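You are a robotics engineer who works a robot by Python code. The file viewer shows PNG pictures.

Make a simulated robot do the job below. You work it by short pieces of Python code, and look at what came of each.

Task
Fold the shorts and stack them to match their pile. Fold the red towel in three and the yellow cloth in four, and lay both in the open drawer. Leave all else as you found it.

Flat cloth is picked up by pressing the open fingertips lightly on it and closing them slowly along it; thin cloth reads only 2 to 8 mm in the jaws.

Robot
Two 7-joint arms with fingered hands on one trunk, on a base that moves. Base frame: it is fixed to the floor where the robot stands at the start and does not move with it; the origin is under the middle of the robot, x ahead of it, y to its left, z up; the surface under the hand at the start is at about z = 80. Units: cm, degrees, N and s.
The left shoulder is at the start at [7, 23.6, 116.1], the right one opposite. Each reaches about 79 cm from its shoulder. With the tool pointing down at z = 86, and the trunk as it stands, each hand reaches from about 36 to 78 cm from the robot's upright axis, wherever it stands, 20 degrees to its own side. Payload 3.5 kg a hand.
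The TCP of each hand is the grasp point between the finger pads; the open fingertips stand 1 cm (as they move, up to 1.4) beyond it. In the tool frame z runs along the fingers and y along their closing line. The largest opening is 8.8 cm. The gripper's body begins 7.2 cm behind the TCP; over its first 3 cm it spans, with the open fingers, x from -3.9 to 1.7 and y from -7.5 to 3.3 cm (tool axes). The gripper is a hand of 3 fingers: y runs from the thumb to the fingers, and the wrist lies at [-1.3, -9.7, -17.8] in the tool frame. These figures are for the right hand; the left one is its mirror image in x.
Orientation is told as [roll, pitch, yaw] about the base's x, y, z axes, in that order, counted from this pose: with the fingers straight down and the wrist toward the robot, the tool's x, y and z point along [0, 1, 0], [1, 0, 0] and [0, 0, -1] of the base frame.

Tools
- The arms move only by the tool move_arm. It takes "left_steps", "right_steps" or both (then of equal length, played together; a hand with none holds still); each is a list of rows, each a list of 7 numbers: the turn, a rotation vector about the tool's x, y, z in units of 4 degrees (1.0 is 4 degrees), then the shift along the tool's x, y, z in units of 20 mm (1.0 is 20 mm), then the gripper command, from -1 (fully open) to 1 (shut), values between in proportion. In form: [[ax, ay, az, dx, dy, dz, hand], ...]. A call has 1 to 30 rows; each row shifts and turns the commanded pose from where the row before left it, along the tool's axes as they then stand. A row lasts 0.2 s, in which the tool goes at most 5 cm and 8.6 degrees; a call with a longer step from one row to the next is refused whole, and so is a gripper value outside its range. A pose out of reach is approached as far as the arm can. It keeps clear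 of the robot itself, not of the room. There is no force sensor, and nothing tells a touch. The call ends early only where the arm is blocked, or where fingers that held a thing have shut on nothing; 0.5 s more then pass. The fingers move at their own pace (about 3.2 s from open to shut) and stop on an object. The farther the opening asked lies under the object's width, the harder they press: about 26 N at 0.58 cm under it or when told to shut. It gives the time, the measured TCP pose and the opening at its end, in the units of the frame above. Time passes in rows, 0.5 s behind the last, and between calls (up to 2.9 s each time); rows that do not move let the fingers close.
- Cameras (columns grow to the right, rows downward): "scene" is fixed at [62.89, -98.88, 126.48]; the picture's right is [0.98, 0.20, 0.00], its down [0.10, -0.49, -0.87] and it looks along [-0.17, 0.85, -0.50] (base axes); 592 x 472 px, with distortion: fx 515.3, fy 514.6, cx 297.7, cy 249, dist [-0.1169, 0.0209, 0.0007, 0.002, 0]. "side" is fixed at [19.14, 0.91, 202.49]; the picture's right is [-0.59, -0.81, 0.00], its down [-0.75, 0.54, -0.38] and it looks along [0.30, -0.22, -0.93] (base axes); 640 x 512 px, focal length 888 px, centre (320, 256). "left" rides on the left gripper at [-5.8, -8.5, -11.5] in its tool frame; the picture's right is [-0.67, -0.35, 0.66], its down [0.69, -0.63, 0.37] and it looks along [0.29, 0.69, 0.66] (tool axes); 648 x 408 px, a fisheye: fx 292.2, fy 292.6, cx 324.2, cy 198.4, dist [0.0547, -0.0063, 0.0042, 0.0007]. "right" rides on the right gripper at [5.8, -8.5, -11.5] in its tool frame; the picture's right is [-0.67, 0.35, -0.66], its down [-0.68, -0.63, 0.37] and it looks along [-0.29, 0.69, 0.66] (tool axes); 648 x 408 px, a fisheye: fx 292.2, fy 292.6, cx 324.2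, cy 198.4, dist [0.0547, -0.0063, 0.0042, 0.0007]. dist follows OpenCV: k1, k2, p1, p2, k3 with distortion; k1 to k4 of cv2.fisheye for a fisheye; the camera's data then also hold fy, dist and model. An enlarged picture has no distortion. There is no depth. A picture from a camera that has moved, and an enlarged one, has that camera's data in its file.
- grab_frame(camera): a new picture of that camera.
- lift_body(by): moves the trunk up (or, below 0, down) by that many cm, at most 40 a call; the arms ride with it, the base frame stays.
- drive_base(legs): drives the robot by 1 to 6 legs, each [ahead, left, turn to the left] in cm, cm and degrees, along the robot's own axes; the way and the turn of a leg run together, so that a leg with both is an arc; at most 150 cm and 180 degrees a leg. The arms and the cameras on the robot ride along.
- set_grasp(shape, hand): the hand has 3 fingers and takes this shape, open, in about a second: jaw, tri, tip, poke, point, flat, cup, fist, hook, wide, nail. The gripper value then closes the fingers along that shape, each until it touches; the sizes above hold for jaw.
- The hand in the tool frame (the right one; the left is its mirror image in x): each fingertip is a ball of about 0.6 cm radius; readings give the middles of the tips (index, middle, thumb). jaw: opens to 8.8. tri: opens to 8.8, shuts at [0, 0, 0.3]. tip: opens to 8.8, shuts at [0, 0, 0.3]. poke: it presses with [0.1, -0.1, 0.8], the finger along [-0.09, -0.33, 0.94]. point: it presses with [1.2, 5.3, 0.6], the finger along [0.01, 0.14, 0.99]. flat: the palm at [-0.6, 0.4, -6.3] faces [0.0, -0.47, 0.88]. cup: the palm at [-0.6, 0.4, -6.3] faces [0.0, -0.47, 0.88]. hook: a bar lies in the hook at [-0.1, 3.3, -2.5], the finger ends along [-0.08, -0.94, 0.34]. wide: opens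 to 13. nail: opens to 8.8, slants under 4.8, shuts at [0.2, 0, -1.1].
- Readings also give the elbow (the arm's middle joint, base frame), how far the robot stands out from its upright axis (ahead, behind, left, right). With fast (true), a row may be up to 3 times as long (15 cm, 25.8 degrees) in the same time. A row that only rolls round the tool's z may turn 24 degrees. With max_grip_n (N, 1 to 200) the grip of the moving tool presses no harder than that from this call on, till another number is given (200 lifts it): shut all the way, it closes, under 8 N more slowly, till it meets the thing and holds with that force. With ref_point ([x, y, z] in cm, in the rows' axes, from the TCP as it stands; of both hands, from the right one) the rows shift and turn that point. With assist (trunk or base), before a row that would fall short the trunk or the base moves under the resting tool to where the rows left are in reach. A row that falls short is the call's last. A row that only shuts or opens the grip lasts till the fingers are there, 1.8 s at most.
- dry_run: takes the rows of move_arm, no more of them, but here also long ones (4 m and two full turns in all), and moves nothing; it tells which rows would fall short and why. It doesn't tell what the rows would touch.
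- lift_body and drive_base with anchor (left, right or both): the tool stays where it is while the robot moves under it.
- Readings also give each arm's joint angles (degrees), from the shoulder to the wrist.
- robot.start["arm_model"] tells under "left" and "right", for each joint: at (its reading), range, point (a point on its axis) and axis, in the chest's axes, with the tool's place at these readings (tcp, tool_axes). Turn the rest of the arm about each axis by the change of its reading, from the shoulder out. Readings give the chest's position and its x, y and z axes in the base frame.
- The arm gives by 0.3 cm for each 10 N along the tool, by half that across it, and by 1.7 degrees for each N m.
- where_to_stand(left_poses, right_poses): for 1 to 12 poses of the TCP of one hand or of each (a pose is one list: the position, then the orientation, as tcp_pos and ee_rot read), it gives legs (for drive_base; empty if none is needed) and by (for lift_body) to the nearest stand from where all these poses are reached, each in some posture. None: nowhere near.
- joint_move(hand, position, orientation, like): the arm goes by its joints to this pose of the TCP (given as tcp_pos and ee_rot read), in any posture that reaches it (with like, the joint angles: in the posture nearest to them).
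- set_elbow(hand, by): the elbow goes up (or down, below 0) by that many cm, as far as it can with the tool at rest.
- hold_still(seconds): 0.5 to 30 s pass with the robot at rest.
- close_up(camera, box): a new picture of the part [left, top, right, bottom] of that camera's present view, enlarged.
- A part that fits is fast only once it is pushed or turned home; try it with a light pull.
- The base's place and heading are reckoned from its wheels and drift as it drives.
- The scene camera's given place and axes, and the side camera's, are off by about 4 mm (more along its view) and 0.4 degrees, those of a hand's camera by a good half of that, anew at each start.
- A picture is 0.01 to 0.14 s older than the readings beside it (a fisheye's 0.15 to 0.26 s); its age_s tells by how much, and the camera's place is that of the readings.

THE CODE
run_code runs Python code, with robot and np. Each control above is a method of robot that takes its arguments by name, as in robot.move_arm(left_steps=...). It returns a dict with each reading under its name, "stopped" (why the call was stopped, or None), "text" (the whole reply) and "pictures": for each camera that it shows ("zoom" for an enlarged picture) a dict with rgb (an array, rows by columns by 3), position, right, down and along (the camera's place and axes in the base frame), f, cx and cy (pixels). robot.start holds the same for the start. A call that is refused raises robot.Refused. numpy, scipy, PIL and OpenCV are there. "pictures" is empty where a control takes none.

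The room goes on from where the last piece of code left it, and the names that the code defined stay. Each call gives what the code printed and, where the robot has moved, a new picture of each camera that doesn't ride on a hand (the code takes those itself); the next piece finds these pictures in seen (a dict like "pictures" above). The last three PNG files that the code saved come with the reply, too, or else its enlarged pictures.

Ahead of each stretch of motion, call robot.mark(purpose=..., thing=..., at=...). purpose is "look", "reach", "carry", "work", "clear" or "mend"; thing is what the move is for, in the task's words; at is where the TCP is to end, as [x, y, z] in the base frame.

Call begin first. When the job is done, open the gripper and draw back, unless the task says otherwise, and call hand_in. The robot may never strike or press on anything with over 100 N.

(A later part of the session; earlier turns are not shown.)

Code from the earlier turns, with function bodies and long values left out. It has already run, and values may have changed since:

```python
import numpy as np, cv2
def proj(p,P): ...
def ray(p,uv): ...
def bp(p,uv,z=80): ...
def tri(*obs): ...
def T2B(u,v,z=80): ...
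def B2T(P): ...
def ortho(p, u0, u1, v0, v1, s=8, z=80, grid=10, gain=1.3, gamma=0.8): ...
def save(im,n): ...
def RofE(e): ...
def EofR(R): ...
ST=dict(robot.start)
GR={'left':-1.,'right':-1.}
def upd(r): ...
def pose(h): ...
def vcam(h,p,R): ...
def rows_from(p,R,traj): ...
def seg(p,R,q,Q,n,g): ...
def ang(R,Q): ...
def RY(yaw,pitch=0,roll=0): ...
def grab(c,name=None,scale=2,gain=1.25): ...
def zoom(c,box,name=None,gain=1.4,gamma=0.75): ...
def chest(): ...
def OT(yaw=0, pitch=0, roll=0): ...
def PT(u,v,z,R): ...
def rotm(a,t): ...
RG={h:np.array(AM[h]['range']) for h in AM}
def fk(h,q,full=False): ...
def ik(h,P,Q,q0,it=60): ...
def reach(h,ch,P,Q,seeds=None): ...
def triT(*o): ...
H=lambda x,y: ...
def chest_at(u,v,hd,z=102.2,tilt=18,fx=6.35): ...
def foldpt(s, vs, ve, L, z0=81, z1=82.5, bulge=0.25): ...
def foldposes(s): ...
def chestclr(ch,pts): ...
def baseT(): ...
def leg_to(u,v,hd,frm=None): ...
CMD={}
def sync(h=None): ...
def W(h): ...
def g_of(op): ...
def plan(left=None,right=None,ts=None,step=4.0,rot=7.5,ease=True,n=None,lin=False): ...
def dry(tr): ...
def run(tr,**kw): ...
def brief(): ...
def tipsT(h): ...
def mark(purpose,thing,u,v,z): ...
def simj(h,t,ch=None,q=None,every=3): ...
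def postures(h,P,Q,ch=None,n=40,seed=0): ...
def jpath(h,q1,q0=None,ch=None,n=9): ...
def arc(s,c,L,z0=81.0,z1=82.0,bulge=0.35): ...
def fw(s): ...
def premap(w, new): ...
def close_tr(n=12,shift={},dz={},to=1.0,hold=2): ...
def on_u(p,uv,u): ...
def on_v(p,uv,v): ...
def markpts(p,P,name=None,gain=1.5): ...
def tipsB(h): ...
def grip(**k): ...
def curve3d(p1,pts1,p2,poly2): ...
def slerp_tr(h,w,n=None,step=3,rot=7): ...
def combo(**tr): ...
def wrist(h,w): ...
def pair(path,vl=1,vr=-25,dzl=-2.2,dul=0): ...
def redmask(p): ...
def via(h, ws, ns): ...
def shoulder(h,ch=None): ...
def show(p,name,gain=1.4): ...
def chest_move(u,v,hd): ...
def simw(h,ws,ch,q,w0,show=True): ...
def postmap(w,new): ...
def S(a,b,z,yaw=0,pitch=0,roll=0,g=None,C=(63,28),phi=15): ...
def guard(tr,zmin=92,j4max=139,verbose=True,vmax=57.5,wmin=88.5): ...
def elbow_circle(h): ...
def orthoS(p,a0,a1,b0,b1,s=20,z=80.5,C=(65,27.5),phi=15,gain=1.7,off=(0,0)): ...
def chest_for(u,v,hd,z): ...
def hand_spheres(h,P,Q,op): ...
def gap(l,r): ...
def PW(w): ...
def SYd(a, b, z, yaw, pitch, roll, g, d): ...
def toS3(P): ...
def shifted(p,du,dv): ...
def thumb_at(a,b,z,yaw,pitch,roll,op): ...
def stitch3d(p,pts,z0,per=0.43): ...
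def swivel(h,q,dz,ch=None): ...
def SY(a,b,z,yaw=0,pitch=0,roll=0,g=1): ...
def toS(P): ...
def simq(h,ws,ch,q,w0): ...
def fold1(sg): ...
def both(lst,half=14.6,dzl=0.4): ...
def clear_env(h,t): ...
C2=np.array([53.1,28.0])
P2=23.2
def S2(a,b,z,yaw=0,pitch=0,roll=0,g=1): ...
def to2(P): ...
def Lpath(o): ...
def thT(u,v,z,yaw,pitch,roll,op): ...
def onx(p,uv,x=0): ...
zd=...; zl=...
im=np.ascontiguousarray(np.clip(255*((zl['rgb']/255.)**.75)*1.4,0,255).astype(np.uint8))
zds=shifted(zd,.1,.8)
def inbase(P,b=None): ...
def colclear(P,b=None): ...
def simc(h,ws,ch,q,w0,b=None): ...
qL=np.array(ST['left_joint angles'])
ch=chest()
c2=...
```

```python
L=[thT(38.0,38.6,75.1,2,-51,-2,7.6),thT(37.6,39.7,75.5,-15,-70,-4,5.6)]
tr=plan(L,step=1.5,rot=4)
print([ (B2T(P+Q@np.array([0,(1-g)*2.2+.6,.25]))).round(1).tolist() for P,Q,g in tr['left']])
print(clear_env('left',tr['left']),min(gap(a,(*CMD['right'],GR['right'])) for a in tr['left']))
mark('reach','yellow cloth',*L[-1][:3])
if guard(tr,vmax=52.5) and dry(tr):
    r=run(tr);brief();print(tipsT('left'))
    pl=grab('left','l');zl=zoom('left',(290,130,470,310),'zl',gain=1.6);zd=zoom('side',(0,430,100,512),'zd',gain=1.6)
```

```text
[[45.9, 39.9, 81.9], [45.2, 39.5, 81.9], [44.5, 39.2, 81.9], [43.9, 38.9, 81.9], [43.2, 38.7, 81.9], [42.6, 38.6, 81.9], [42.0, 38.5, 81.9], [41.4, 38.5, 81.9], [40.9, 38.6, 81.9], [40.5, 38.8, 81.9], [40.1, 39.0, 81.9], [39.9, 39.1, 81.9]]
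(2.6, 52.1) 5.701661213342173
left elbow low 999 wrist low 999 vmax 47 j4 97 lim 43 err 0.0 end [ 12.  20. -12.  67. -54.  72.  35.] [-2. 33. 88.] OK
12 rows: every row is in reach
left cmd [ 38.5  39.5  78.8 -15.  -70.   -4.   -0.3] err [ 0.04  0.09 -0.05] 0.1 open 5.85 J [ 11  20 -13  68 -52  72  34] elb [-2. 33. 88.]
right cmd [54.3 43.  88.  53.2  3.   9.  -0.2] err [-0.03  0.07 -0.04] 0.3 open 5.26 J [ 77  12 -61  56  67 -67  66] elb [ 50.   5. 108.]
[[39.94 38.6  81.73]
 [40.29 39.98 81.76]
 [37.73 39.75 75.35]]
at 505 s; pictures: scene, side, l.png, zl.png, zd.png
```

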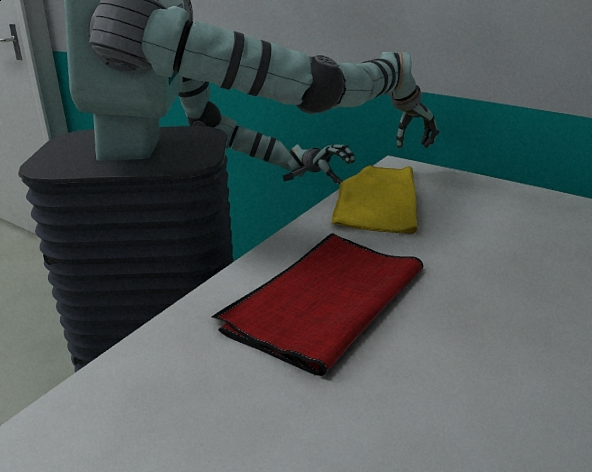

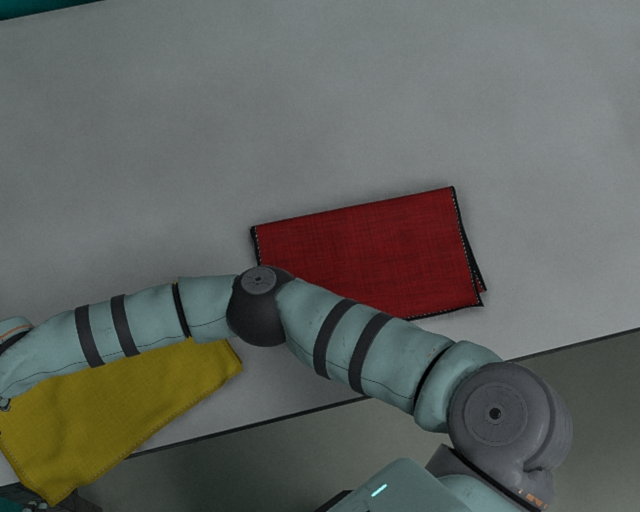

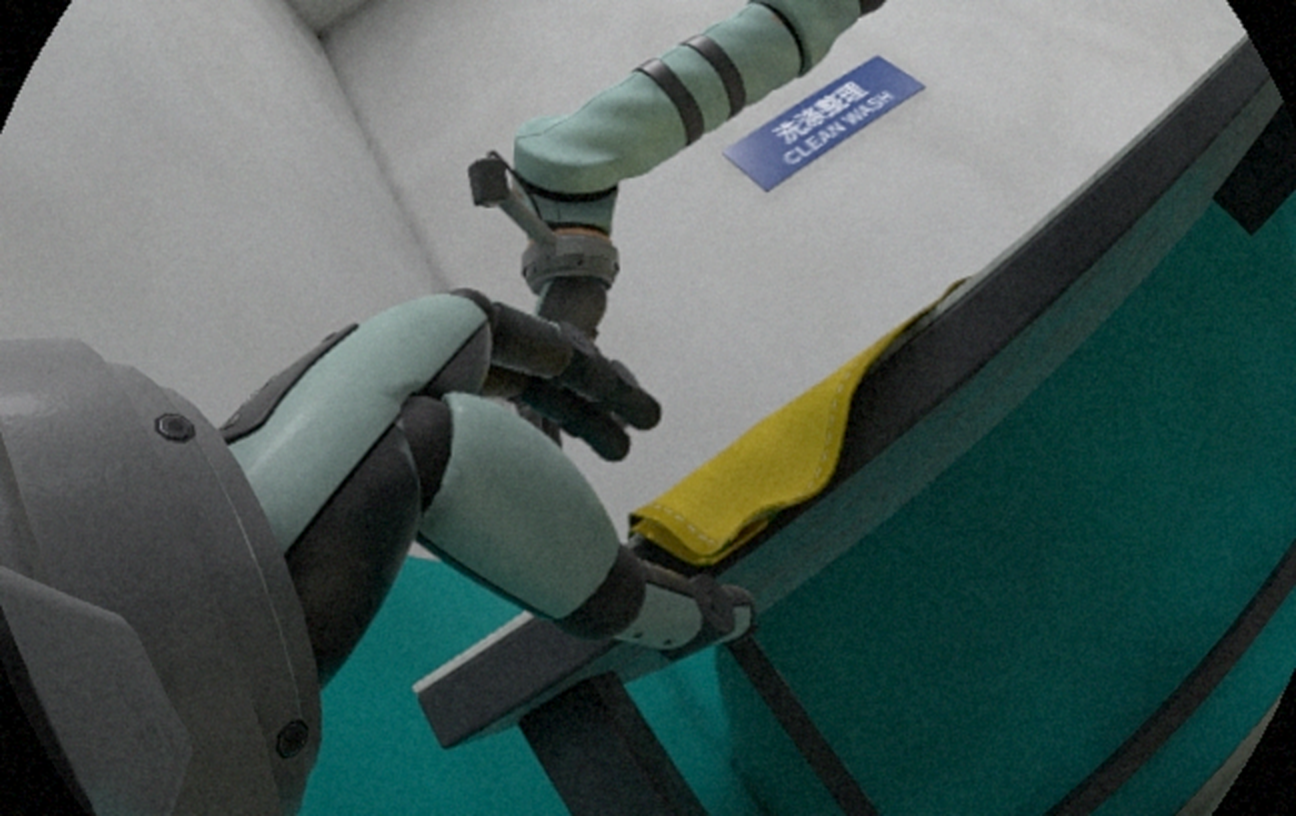

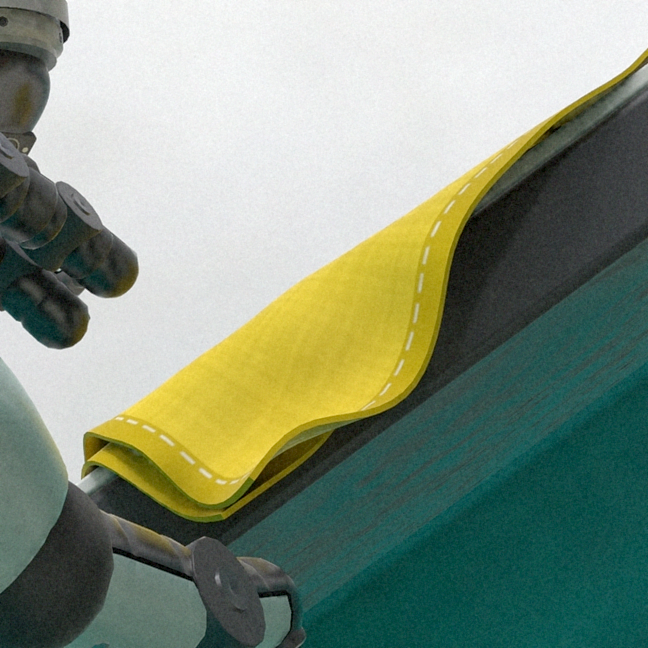

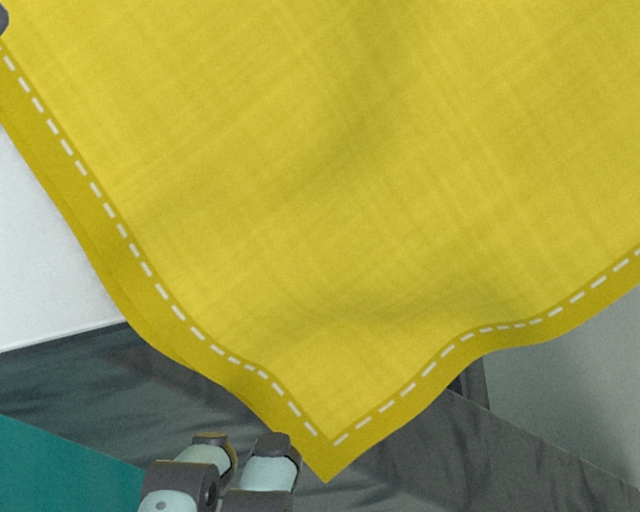

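```python
zds=shifted(zd,.1,.8)
print(triT((zl,(218,508)),(zds,(328,484))))
for nm,uv in (('lower tip',(220,521)),('lower hem',(300,468))):
    d=ray(zl,uv)[0];print(nm,[B2T(zl['position']+d*t).round(1).tolist() for t in (16,17,17.5,18,19)])
P,Q=pose('left')
for nm,uv in (('tip',(268,612)),('dj',(190,610)),('pj',(30,545))): print(nm,onx(zl,uv))
print(triT((zl,(83,470)),(zds,(128,322))))
```

```text
([39.7, 39.5, 77.1], [0.27, 0.27])
lower tip [[39.4, 39.8, 77.0], [40.4, 39.9, 77.1], [40.9, 39.9, 77.2], [41.4, 40.0, 77.3], [42.4, 40.0, 77.4]]
lower hem [[39.5, 38.2, 76.9], [40.5, 38.2, 77.1], [41.0, 38.2, 77.1], [41.5, 38.2, 77.2], [42.5, 38.2, 77.3]]
tip (array([-0. , -3.5,  0.2]), array([37.6, 39.8, 75.4]))
dj (array([ 0. , -3.7, -1.7]), array([35.9, 40.4, 75.8]))
pj (array([-0. , -3.2, -4.2]), array([33.8, 41.1, 77.1]))
([43.6, 42.1, 80.1], [0.08, 0.08])
at 505 s; pictures: none, as the robot has not moved
```

```python
L=[thT(39.5,39.5,74.9,-15,-75,-4,6.0),thT(42.9,39.0,75.0,-15,-75,-4,6.0)]
tr=plan(L,step=1.4,rot=4)
print(clear_env('left',tr['left']),min(gap(a,(*CMD['right'],GR['right'])) for a in tr['left']))
mark('reach','yellow cloth',*thT(41.9,38.9,79.6,-15,-72,-4,0)[:3])
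if guard(tr,vmax=52.5) and dry(tr):
    r=run(tr);print(tipsT('left'))
    zl=zoom('left',(290,150,450,310),'zl0',gain=1.6)
    L=[thT(42.8,39.0,76.0,-15,-75,-4,6.0),thT(42.2,38.9,77.3,-15,-75,-4,5.8),thT(41.9,38.9,78.8,-15,-75,-4,5.0)]
    tr=plan(L,step=0.8,rot=4)
    print(min(gap(a,(*CMD['right'],GR['right'])) for a in tr['left']))
    if guard(tr,vmax=52.5) and dry(tr):
        r=run(tr);brief();print(tipsT('left'))
        zl=zoom('left',(290,150,450,310),'zl',gain=1.6);zs=zoom('scene',(315,135,395,200),'zs',gain=1.6)
```

```text
(2.1, 52.0) 7.805717483970269
left elbow low 999 wrist low 999 vmax 47 j4 64 lim 37 err 0.0 end [ 22.  14. -13.  51. -52.  79.  25.] [ 5. 33. 89.] OK
5 rows: every row is in reach
[[44.65 38.12 81.85]
 [45.16 39.43 81.91]
 [43.01 39.03 75.04]]
7.259963067810792
left elbow low 999 wrist low 999 vmax 46 j4 66 lim 38 err 0.0 end [ 16.  17. -13.  66. -51.  71.  34.] [ 1. 33. 88.] OK
6 rows: every row is in reach
left cmd [ 42.5  38.8  81.8 -15.  -75.   -4.   -0.1] err [-0.    0.1  -0.01] 0.1 open 4.84 J [ 16  16 -11  67 -53  71  35] elb [ 1. 33. 88.]
right cmd [54.3 43.  88.  53.2  3.   9.  -0.2] err [-0.02  0.05 -0.03] 0.3 open 5.26 J [ 77  12 -61  56  67 -67  66] elb [ 50.   5. 108.]
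[[43.4  38.12 84.62]
 [43.87 39.29 84.8 ]
 [41.92 39.08 78.72]]
at 509 s; pictures: scene, side, zl0.png, zl.png, zs.png
```

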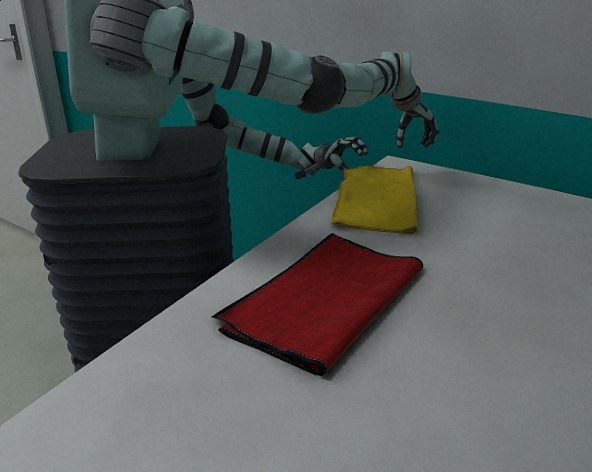

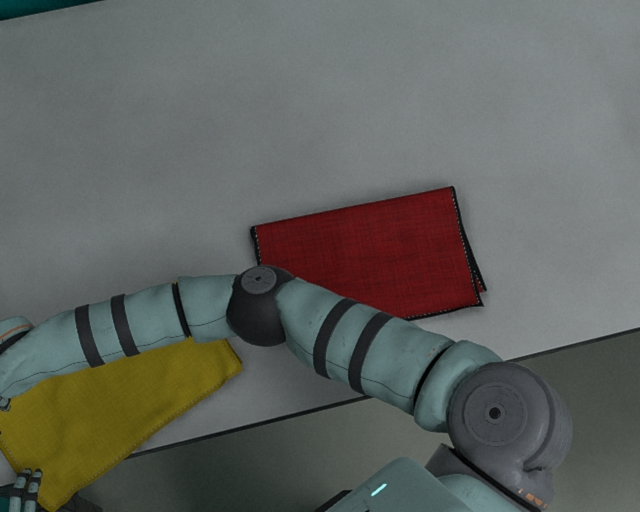

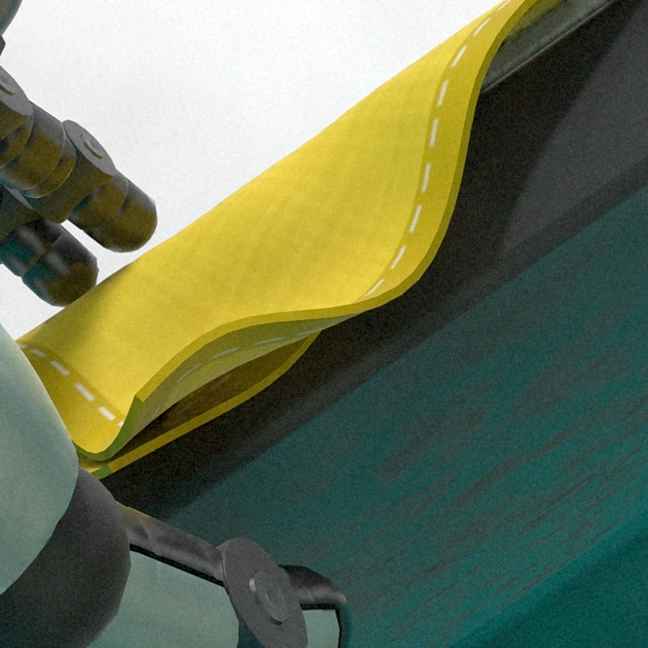

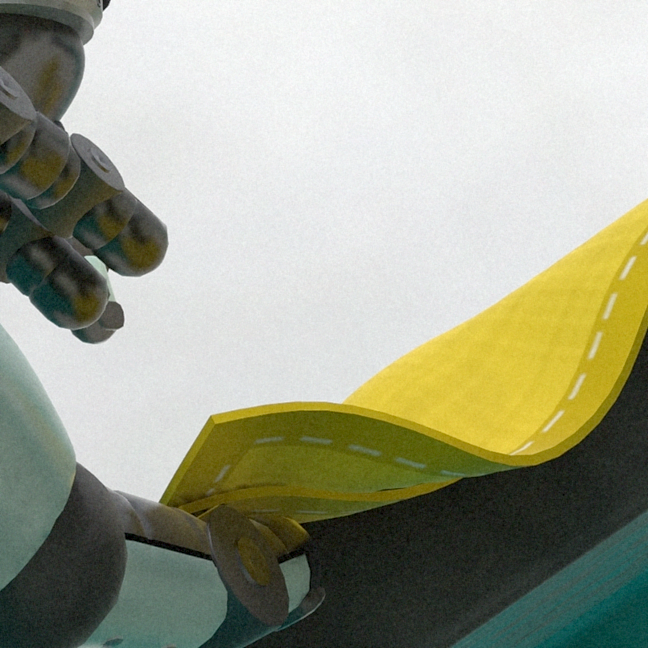

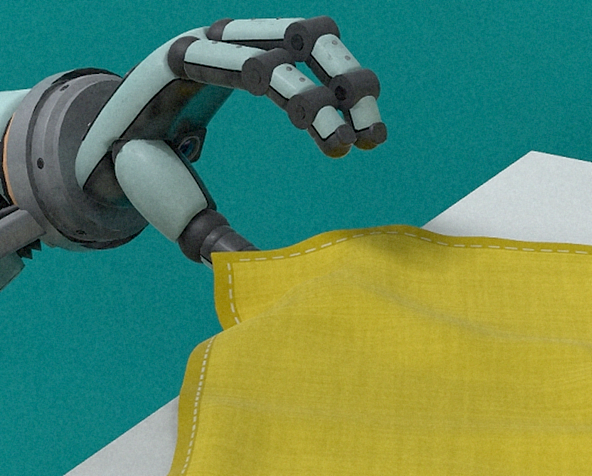

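```python
zd=zoom('side',(0,440,90,512));zds=shifted(zd,.1,.8);zss=shifted(zs,.1,.8)
print('top tip',triT((zl,(212,415)),(zss,(212,253))))
o=ortho(zds,36,48,33,45,s=55,z=79.8,grid=1,gain=1.6)
t=tipsT('left')[2];cv2.circle(o,(int((45-t[1])*55),int((48-t[0])*55)),33,(255,0,0),2);save(o,'o')
o=ortho(zl,36,48,33,45,s=55,z=79.5,grid=1,gain=1.6);cv2.circle(o,(int((45-t[1])*55),int((48-t[0])*55)),33,(255,0,0),2);save(o,'o2')
zl2=zoom('left',(320,240,420,310),'zl',gain=2.0)
```

```text
top tip ([38.6, 38.4, 79.9], [0.24, 0.24])
at 509 s; pictures: o.png, o2.png, zl.png
```

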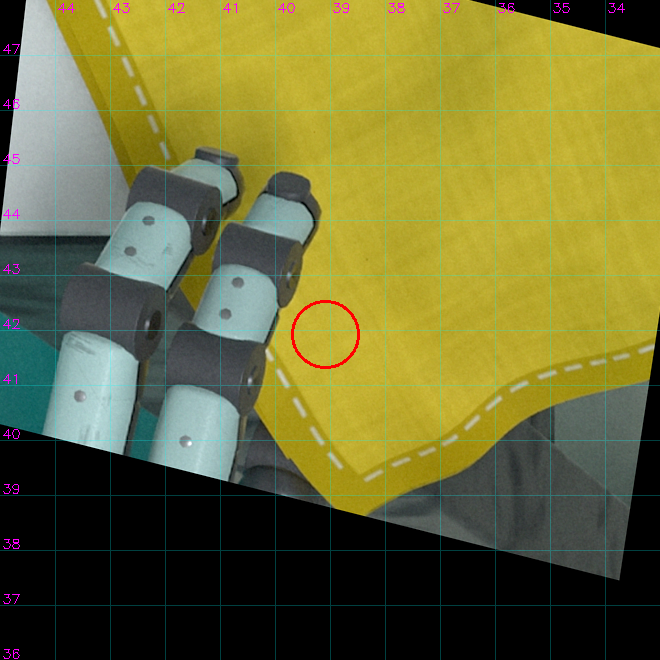

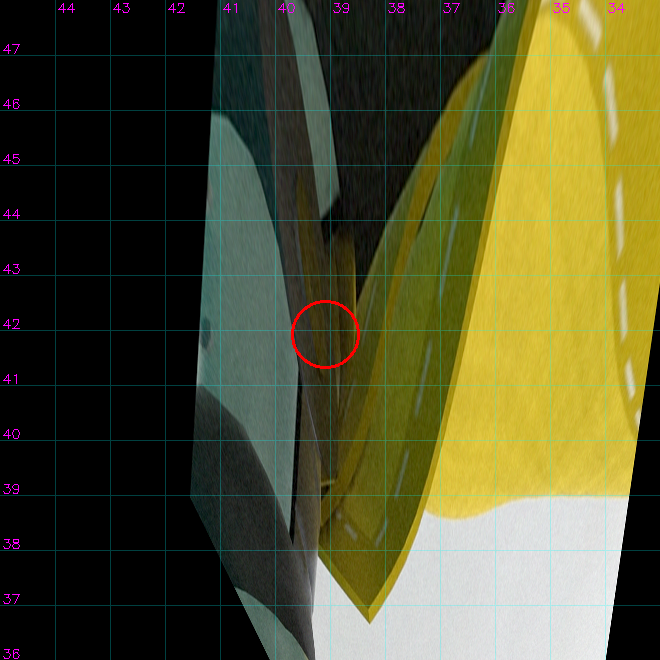

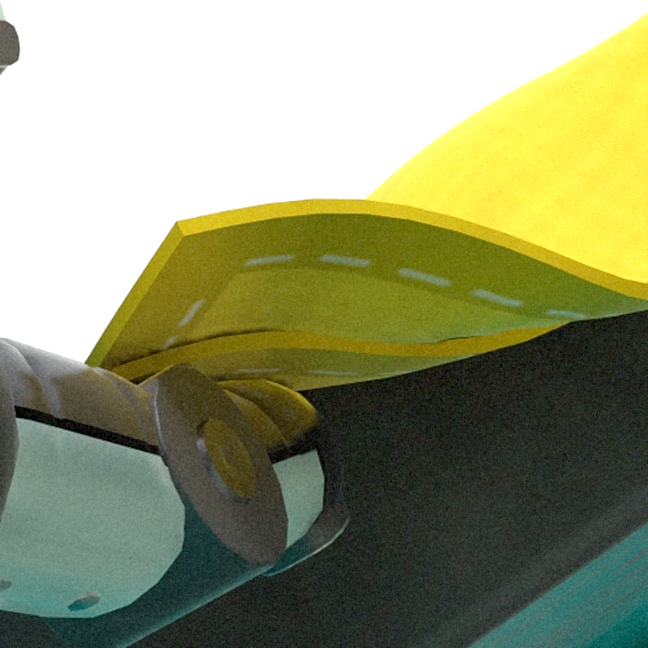

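```python
ops=np.linspace(5,0,11)[1:]
tr={'left':[PW(thT(41.95,38.9-0.15*t,78.8+0.9*t,-15,-75+3*t,-4,op)) for t,op in zip(np.arange(1,11)/10,ops)]}
tr['left']+= [tr['left'][-1]]*2
if guard(tr,vmax=52.5) and dry(tr):
    r=run(tr);brief();print(tipsT('left'))
    zl=zoom('left',(290,170,430,300),'zl',gain=1.6);zs=zoom('scene',(330,125,440,215),'zs',gain=1.6)
    pr=grab('right');save(orthoS(pr,-8,14,2,22,s=40,C=C2,phi=P2,gain=1.2,z=81),'o')
```

```text
left elbow low 999 wrist low 999 vmax 46 j4 66 lim 39 err 0.0 end [ 15.  17. -12.  66. -54.  70.  36.] [ 1. 33. 88.] OK
12 rows: every row is in reach
left cmd [ 41.9  38.8  80.3 -15.  -72.   -4.    1. ] err [0.04 0.04 0.06] 0.4 open 0.31 J [ 15  17 -12  66 -53  70  35] elb [ 1. 33. 88.]
right cmd [54.3 43.  88.  53.2  3.   9.  -0.2] err [-0.03  0.06 -0.04] 0.3 open 5.26 J [ 77  12 -61  56  67 -67  66] elb [ 50.   5. 108.]
[[42.36 38.32 80.88]
 [42.69 39.54 80.59]
 [41.99 38.76 79.69]]
at 512 s; pictures: scene, side, zl.png, zs.png, o.png
```

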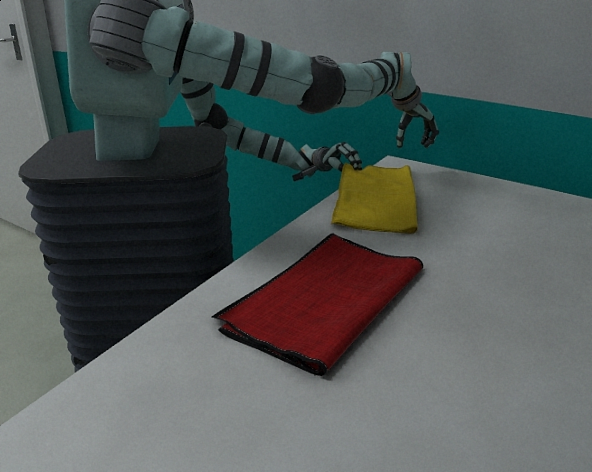

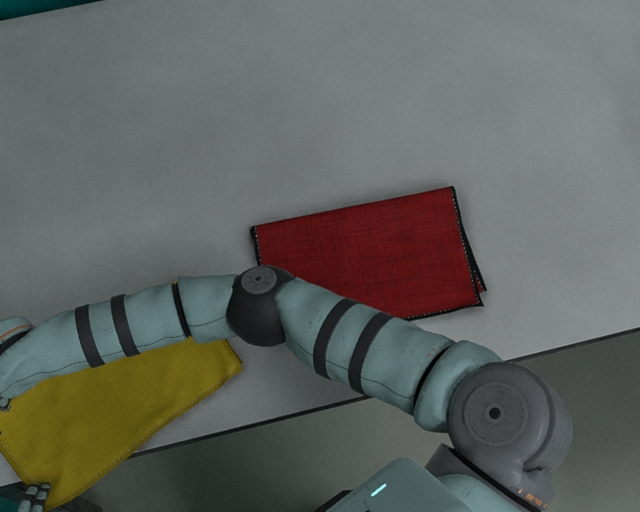

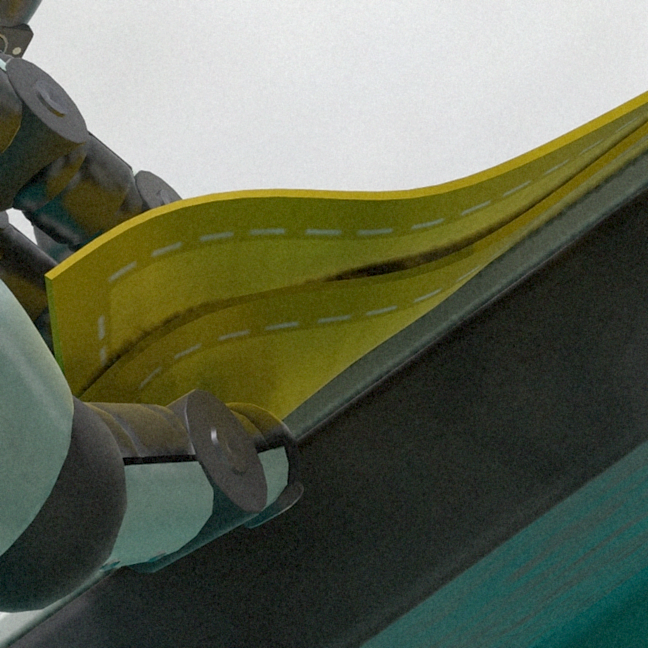

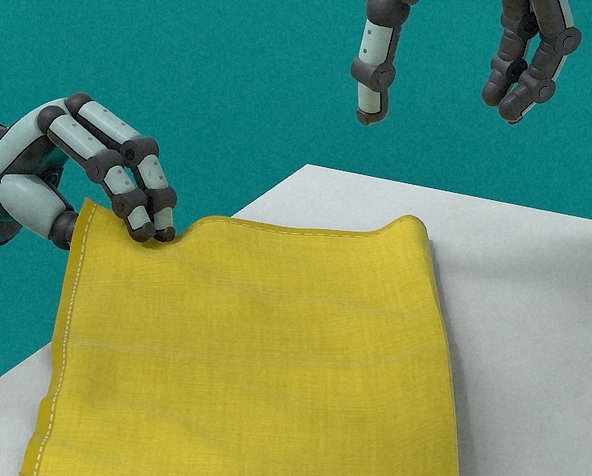

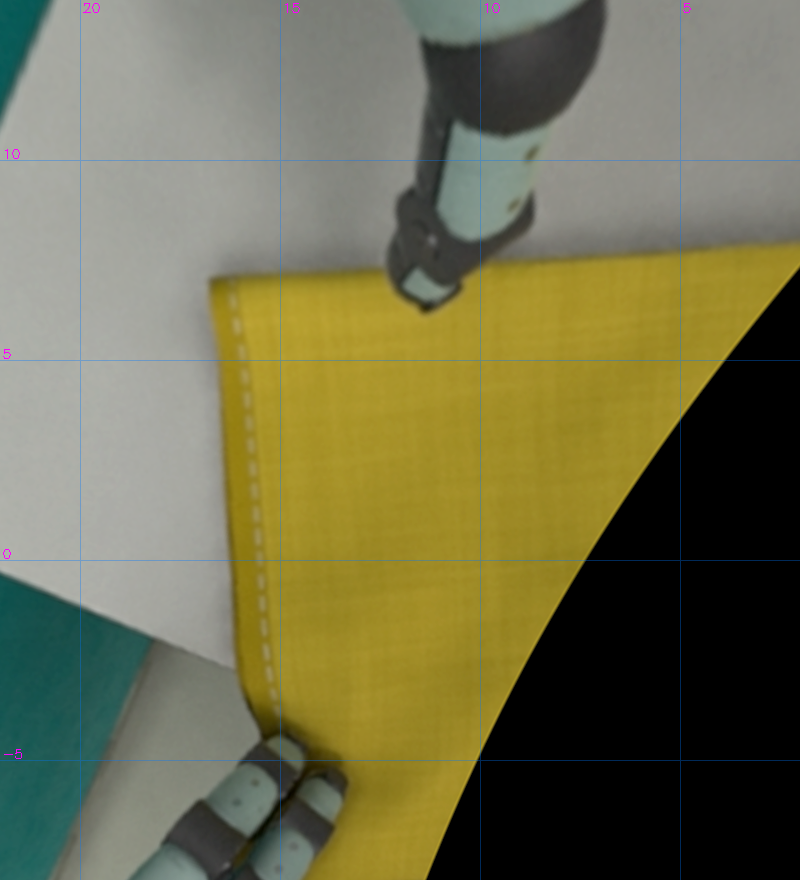

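```python
op=5.2;yw=25
a0=4.2+(op/2+.6)*np.cos(np.radians(yw));b0=13.4+(op/2+.6)*np.sin(np.radians(yw))
R_=[S2(a0,b0,83.2,yw,4,7,g_of(op)),S2(a0,b0,81.15,yw,4,7,g_of(op))]
tr=plan(None,R_,step=1.3,rot=4)
lp=(*CMD['left'],1);print([round(gap(lp,b),1) for b in tr['right']])
mark('reach','yellow cloth',*R_[-1][:3])
if guard(tr,vmax=52.5) and dry(tr):
    r=run(tr);brief();t=tipsT('right');print(t,to2(t))
    zr=zoom('right',(220,150,420,350),'zr',gain=1.3);zs=zoom('scene',(370,130,450,200),'zs',gain=1.6)
```

```text
[10.0, 9.4, 8.8, 8.3, 8.0, 7.8, 7.7]
right elbow low 107 wrist low 99 vmax 36 j4 53 lim 23 err 0.0 end [ 77.  -0. -64.  33.  62. -56.  61.] [ 45.   9. 107.] OK
7 rows: every row is in reach
left cmd [ 41.9  38.8  80.3 -15.  -72.   -4.    1. ] err [0.02 0.02 0.07] 0.4 open 0.04 J [ 15  17 -12  66 -53  70  35] elb [ 1. 33. 88.]
right cmd [53.8 44.4 81.2 48.2  4.   7.  -0.2] err [-0.01  0.18  0.1 ] 0.2 open 5.15 J [ 77   0 -63  34  61 -57  62] elb [ 45.   8. 107.]
[[55.56 47.34 80.78]
 [56.53 46.39 80.72]
 [51.59 42.17 81.33]] [[ 9.88 16.8 ]
 [10.39 15.55]
 [ 4.2  13.62]]
at 514 s; pictures: scene, side, zr.png, zs.png
```

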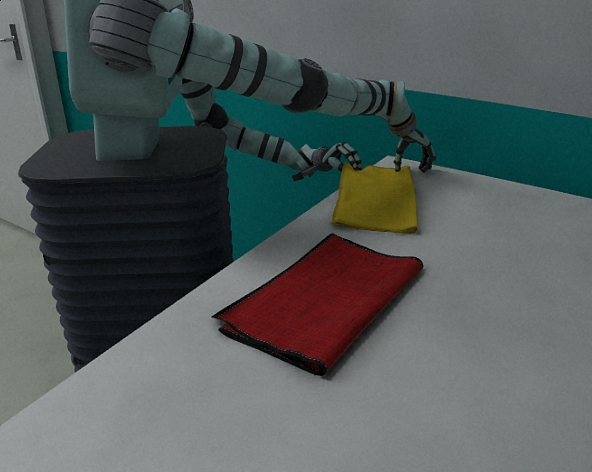

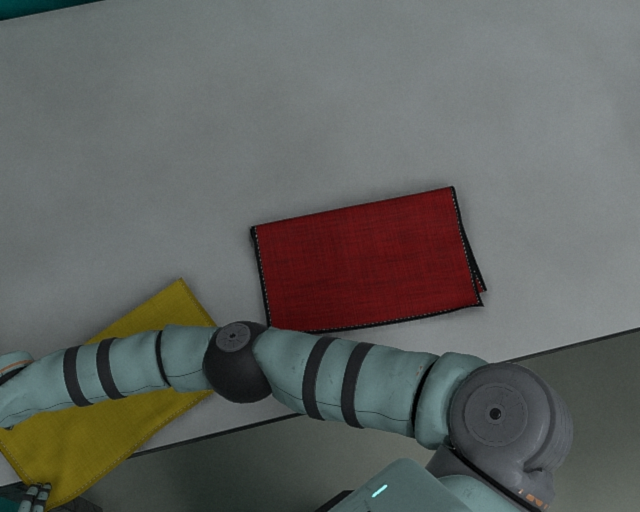

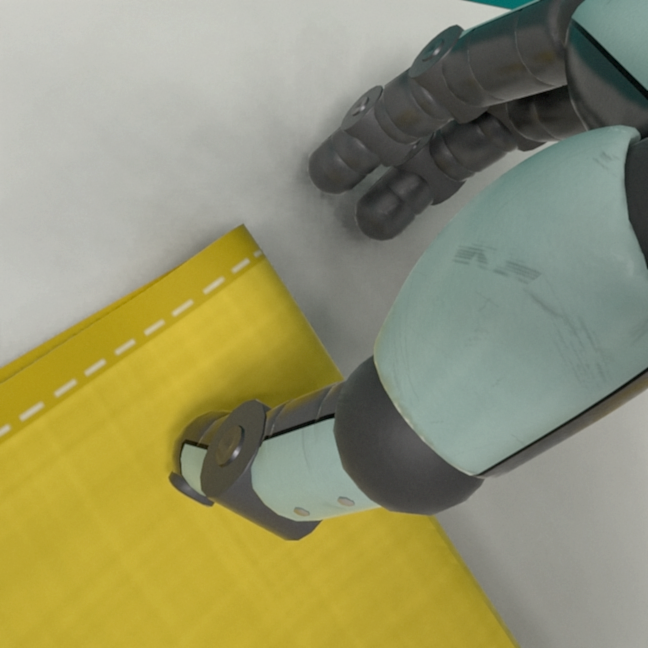

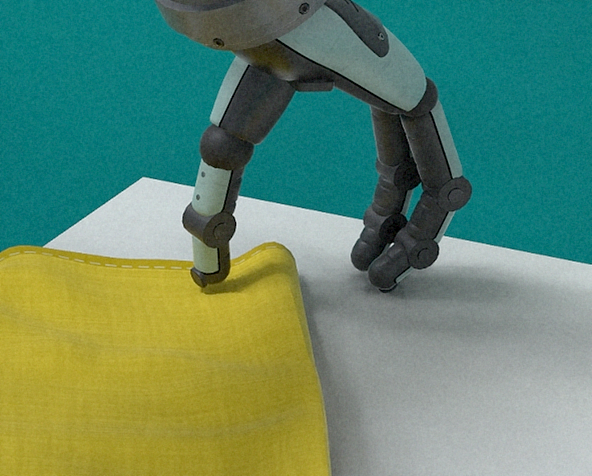

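```python
tr=close_tr(n=12,shift={'right':-2.55},dz={'right':-0.25})
if guard(tr,vmax=52.5) and dry(tr):
    r=run(tr);brief();t=tipsT('right');print(t,to2(t))
    zr=zoom('right',(220,150,420,350),'zr',gain=1.3);zs=zoom('scene',(350,130,440,200),'zs',gain=1.6)
```

```text
right elbow low 105 wrist low 99 vmax 36 j4 49 lim 23 err 0.0 end [ 73.   6. -65.  49.  58. -63.  72.] [ 47.   6. 105.] OK
14 rows: every row is in reach
left cmd [ 41.9  38.8  80.3 -15.  -72.   -4.    1. ] err [0.02 0.04 0.07] 0.4 open 0.04 J [ 15  17 -12  66 -53  70  35] elb [ 1. 33. 88.]
right cmd [52.1 42.5 80.9 48.2  4.   7.   1. ] err [-0.    0.12  0.11] 0.1 open 0.55 J [ 74   7 -67  50  59 -63  74] elb [ 48.   6. 105.]
[[51.97 43.25 80.91]
 [53.48 42.65 80.59]
 [52.47 42.57 81.21]] [[ 4.97 14.46]
 [ 6.12 13.32]
 [ 5.16 13.64]]
at 518 s; pictures: scene, side, zr.png, zs.png
```

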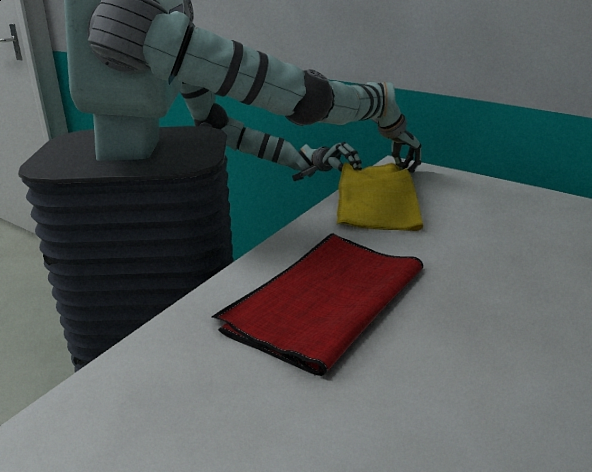

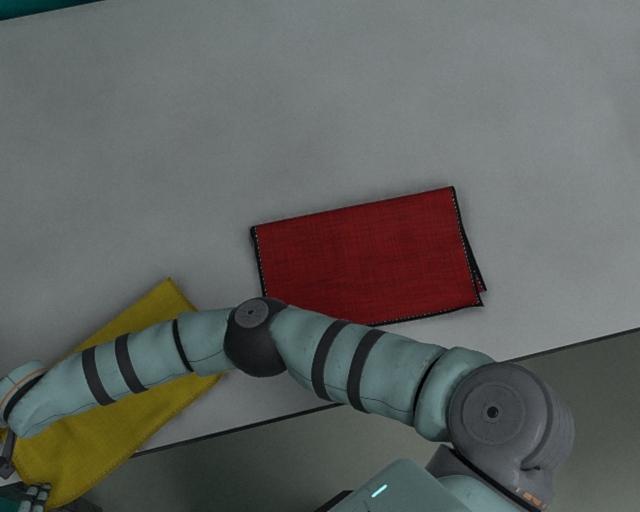

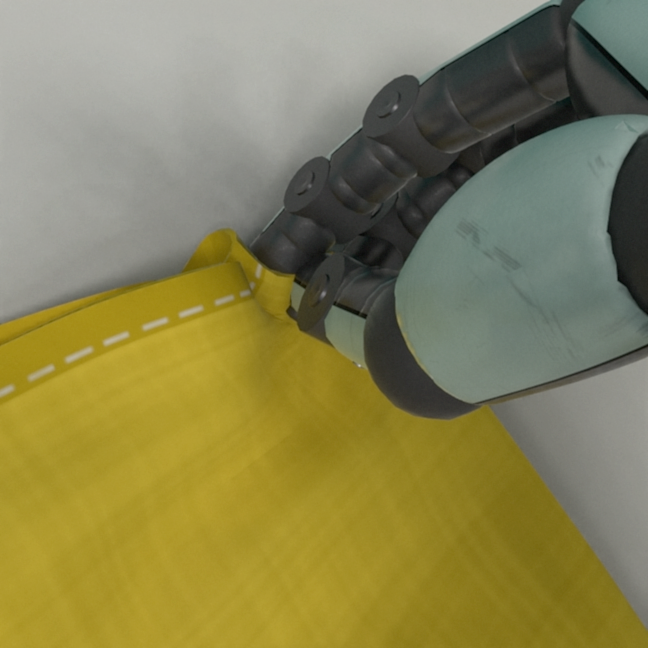

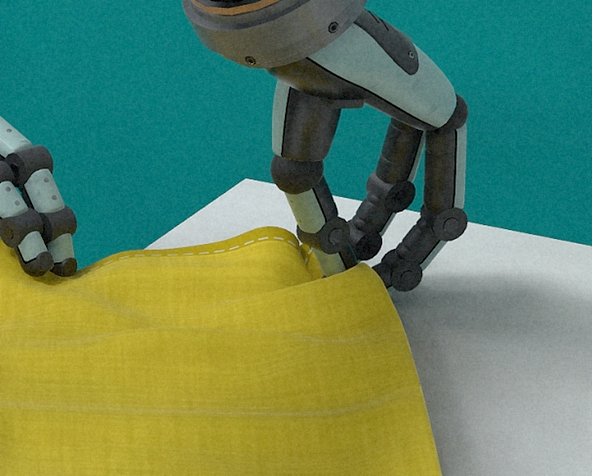

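```python
print(to2([W('left')[:3],W('right')[:3]]),W('left')[3]-P2)
L=[S2(-5.9,13.6,82.6,-41,-64,-3),S2(-5.7,11.8,85.3,-50,-52,0)]
R_=[S2(4.6,13.2,82.9,28,3,6),S2(4.5,11.5,85.5,36,2,5)]
tr=plan(L,R_,step=1.2,rot=4)
print([round(gap(a,b),1) for a,b in zip(tr['left'],tr['right'])],[round(float(np.linalg.norm(a[0]-b[0])),1) for a,b in zip(tr['left'],tr['right'])],clear_env('left',tr['left']))
mark('work','yellow cloth',*S2(-5.7,-14,83.3)[:3])
if guard(tr,vmax=52.5) and dry(tr):
    r=run(tr);brief()
    zr=zoom('right',(120,130,420,380),'zr',gain=1.3);zs=zoom('scene',(320,110,450,240),'zs',gain=1.6);pl=grab('left','l')
```

```text
[[-6.01 14.29]
 [ 4.79 13.67]] -38.20000000000001
[6.3, 5.5, 4.9, 4.4, 4.0, 3.8, 3.8] [10.8, 10.6, 10.5, 10.4, 10.3, 10.2, 10.2] (2.8, 51.8)
left elbow low 999 wrist low 999 vmax 47 j4 90 lim 41 err 0.0 end [ 20.  34. -25.  90. -64.  43.  77.] [-2. 40. 92.] OK
right elbow low 105 wrist low 99 vmax 34 j4 65 lim 30 err 0.0 end [ 74.  17. -66.  65.  64. -66.  65.] [ 51.   3. 107.] OK
7 rows: every row is in reach
left cmd [ 43.2  36.6  85.3 -26.8 -52.    0.    1. ] err [-0.02  0.1   0.04] 0.3 open 0.0 J [ 19  34 -25  91 -64  43  77] elb [-2. 40. 92.]
right cmd [52.7 40.3 85.5 59.2  2.   5.   1. ] err [-0.07  0.03  0.04] 0.2 open 0.23 J [ 74  17 -65  66  64 -67  66] elb [ 52.   2. 107.]
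at 520 s; pictures: scene, side, zr.png, zs.png, l.png
```

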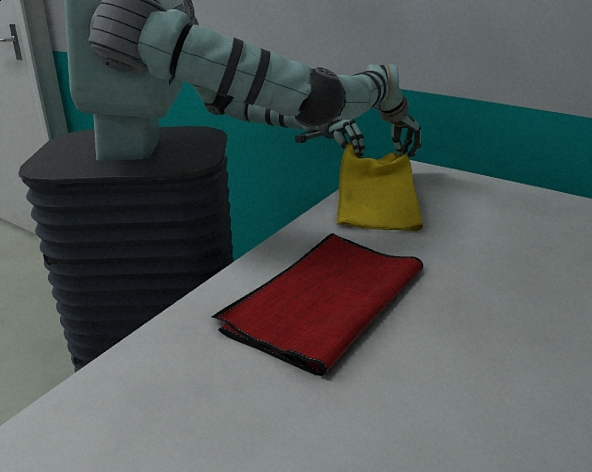

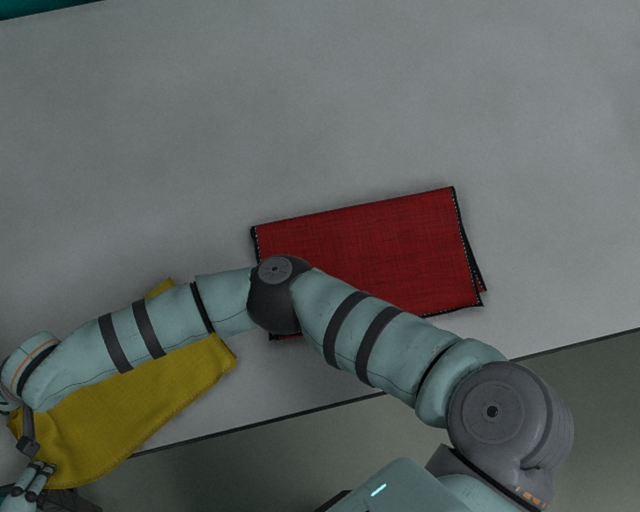

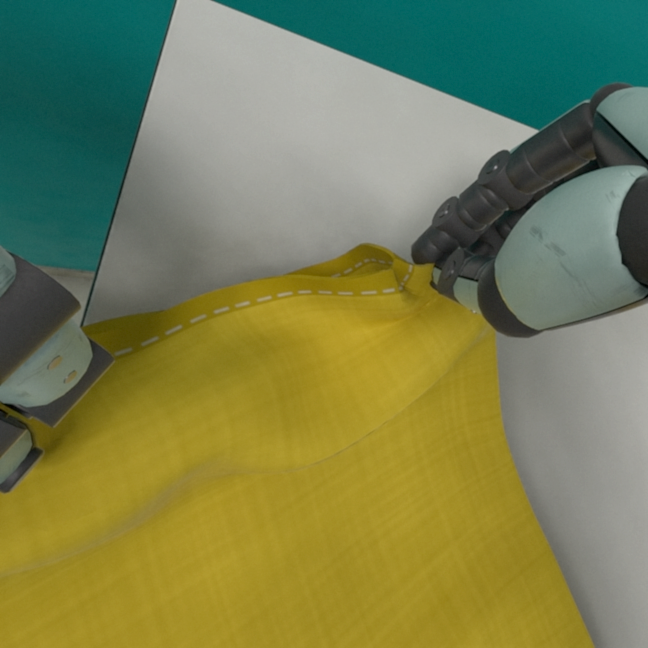

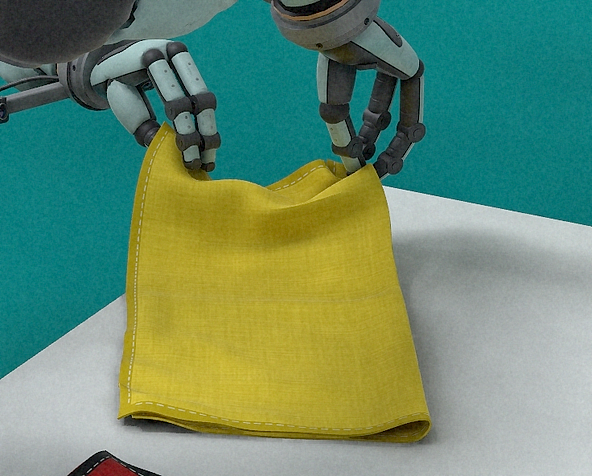

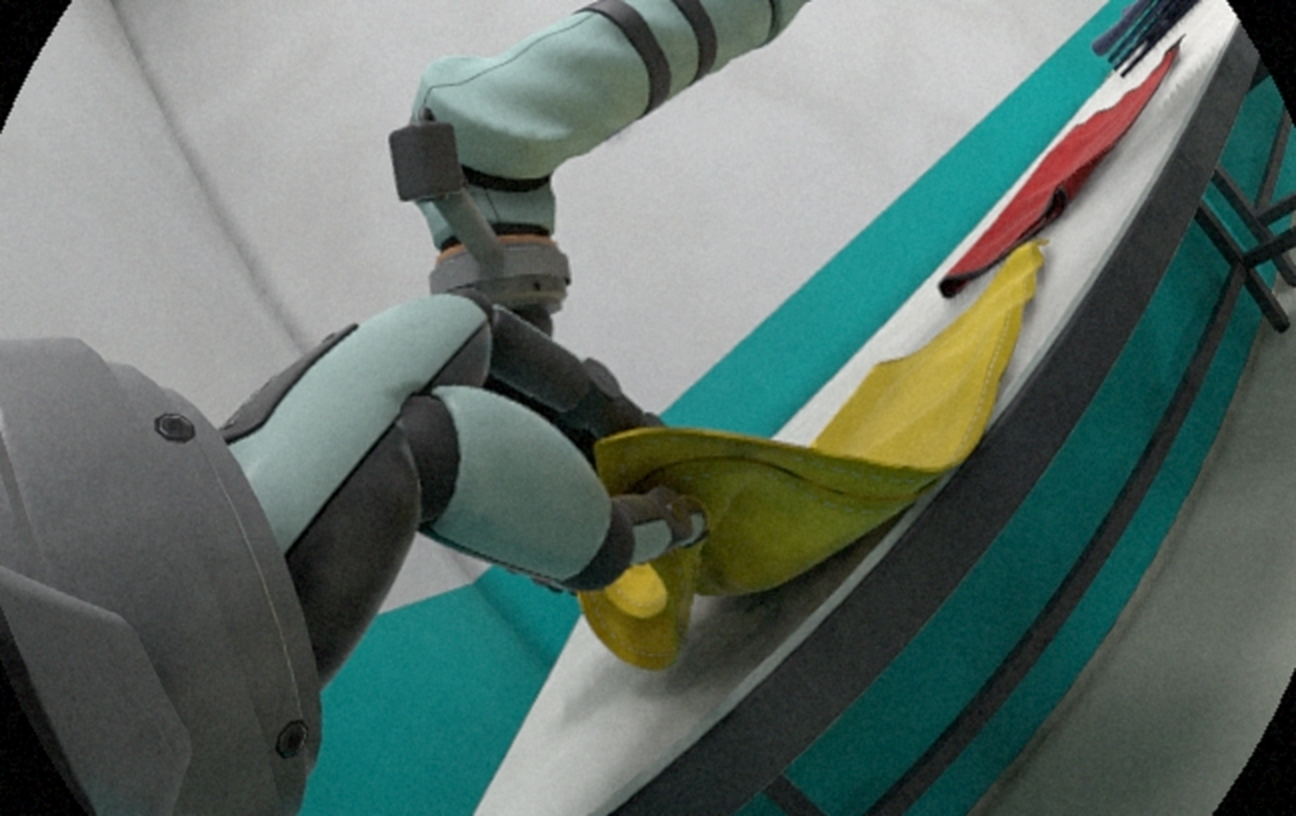

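```python
zd=zoom('side',(0,250,280,512));zds=shifted(zd,.1,.8);zs=zoom('scene',(320,110,450,240));zss=shifted(zs,.1,.8)
save(np.hstack([orthoS(zds,-12,13,-20,20,s=18,C=C2,phi=P2,gain=1.5,z=80.8),orthoS(zss,-12,13,-20,20,s=18,C=C2,phi=P2,gain=1.5,z=80.6)]),'o')
```

```text
at 520 s; pictures: o.png
```

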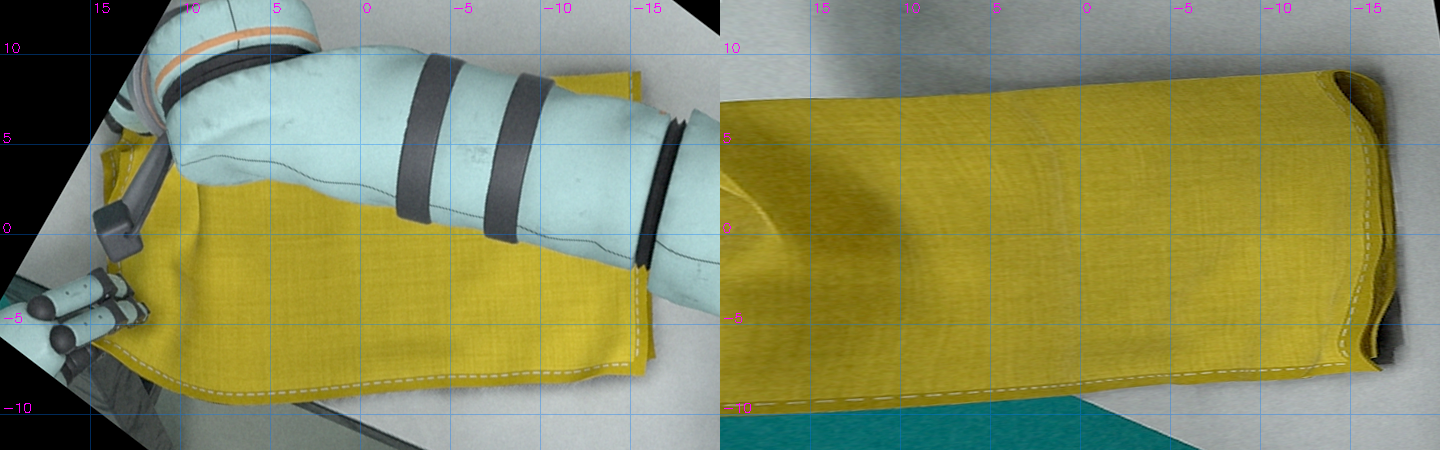

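```python
LF=[S2(-5.5,7,89.8,-72,-36,5),S2(-5.2,0.3,94.3,-85,-15,15),S2(-4.7,-7,88.8,-85,0,20),S2(-4.3,-12,84.6,-85,8,22),S2(-4.2,-14.2,83.3,-85,12,22)]
RF=[S2(5.2,7,89.5,58,-3,0),S2(6.0,0.6,93.2,80,-12,-5),S2(6.6,-6.2,88.3,90,-22,-6),S2(7.0,-10.8,84.5,92,-28,-6),S2(7.2,-12.9,83.3,92,-32,-6)]
tr=plan(LF,RF,step=1.8,rot=5)
print([round(gap(a,b),1) for a,b in zip(tr['left'],tr['right'])],[round(float(np.linalg.norm(a[0]-b[0])),1) for a,b in zip(tr['left'],tr['right'])],clear_env('left',tr['left']),clear_env('right',tr['right']))
print(guard(tr,vmax=52.5),dry(tr))
simw('left',LF,chest(),ST['left_joint angles'],W('left'));simw('right',RF,chest(),ST['right_joint angles'],W('right'));
```

```text
[3.7, 3.5, 3.4, 3.3, 3.3, 3.3, 3.4, 3.6, 3.9, 4.3, 4.8, 5.2, 5.5, 5.8, 6.0, 6.1, 6.2, 6.3, 6.3, 6.2, 6.2, 6.2] [10.2, 10.3, 10.4, 10.5, 10.6, 10.7, 10.8, 11.0, 11.1, 11.2, 11.3, 11.3, 11.3, 11.3, 11.3, 11.3, 11.3, 11.3, 11.3, 11.4, 11.4, 11.5] (3.1, 52.5) (3.6, 44.7)
left elbow low 999 wrist low 102 vmax 49 j4 103 lim 23 err 0.0 end [  80.    9.  -82.   78. -138.   59.  149.] [ 27.  35. 108.] OK
right elbow low 99 wrist low 93 vmax 31 j4 87 lim 24 err 0.0 end [ 39.  42. -31.  66. 140. -67. -73.] [ 53. -18.  99.] OK
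22 rows: every row is in reach
True True
l [ 45  32  90 -49 -36   5] q [ 41  44 -43  94 -75  48  96] elb [  4  47 100] vmax 47 zl 999 j4 94 e 0.0
l [ 48  26  94 -62 -15  15] q [  66   44  -61  103 -100   48  125] elb [ 13  49 108] vmax 49 zl 999 j4 103 e 0.0
l [ 52  20  89 -62   0  20] q [  76   29  -75   97 -128   52  146] elb [ 21  44 109] vmax 48 zl 999 j4 102 e 0.0
l [ 54  15  85 -62   8  22] q [  79   15  -81   85 -137   56  150] elb [ 25  38 108] vmax 42 zl 999 j4 93 e 0.0
l [ 55  13  83 -62  12  22] q [  81    9  -83   78 -137   58  149] elb [ 27  35 108] vmax 35 zl 999 j4 78 e 0.0
r [55 36 90 81 -3  0] q [ 72  30 -64  78  74 -59  36] elb [ 55  -3 108] vmax 1 zl 107 j4 78 e 0.0
r [ 58  31  93 103 -12  -5] q [ 67  44 -57  87  95 -50  -6] elb [ 58 -11 109] vmax -5 zl 108 j4 87 e 0.0
r [ 62  25  88 113 -22  -6] q [ 50  46 -44  80 121 -52 -49] elb [ 56 -16 103] vmax -13 zl 103 j4 86 e 0.0
r [ 64  21  84 115 -28  -6] q [ 42  44 -36  71 135 -61 -67] elb [ 54 -18 100] vmax -17 zl 100 j4 77 e 0.0
r [ 65  19  83 115 -32  -6] q [ 39  42 -32  67 141 -66 -73] elb [ 53 -18  99] vmax -18 zl 99 j4 67 e 0.0
at 520 s; pictures: scene, side
```

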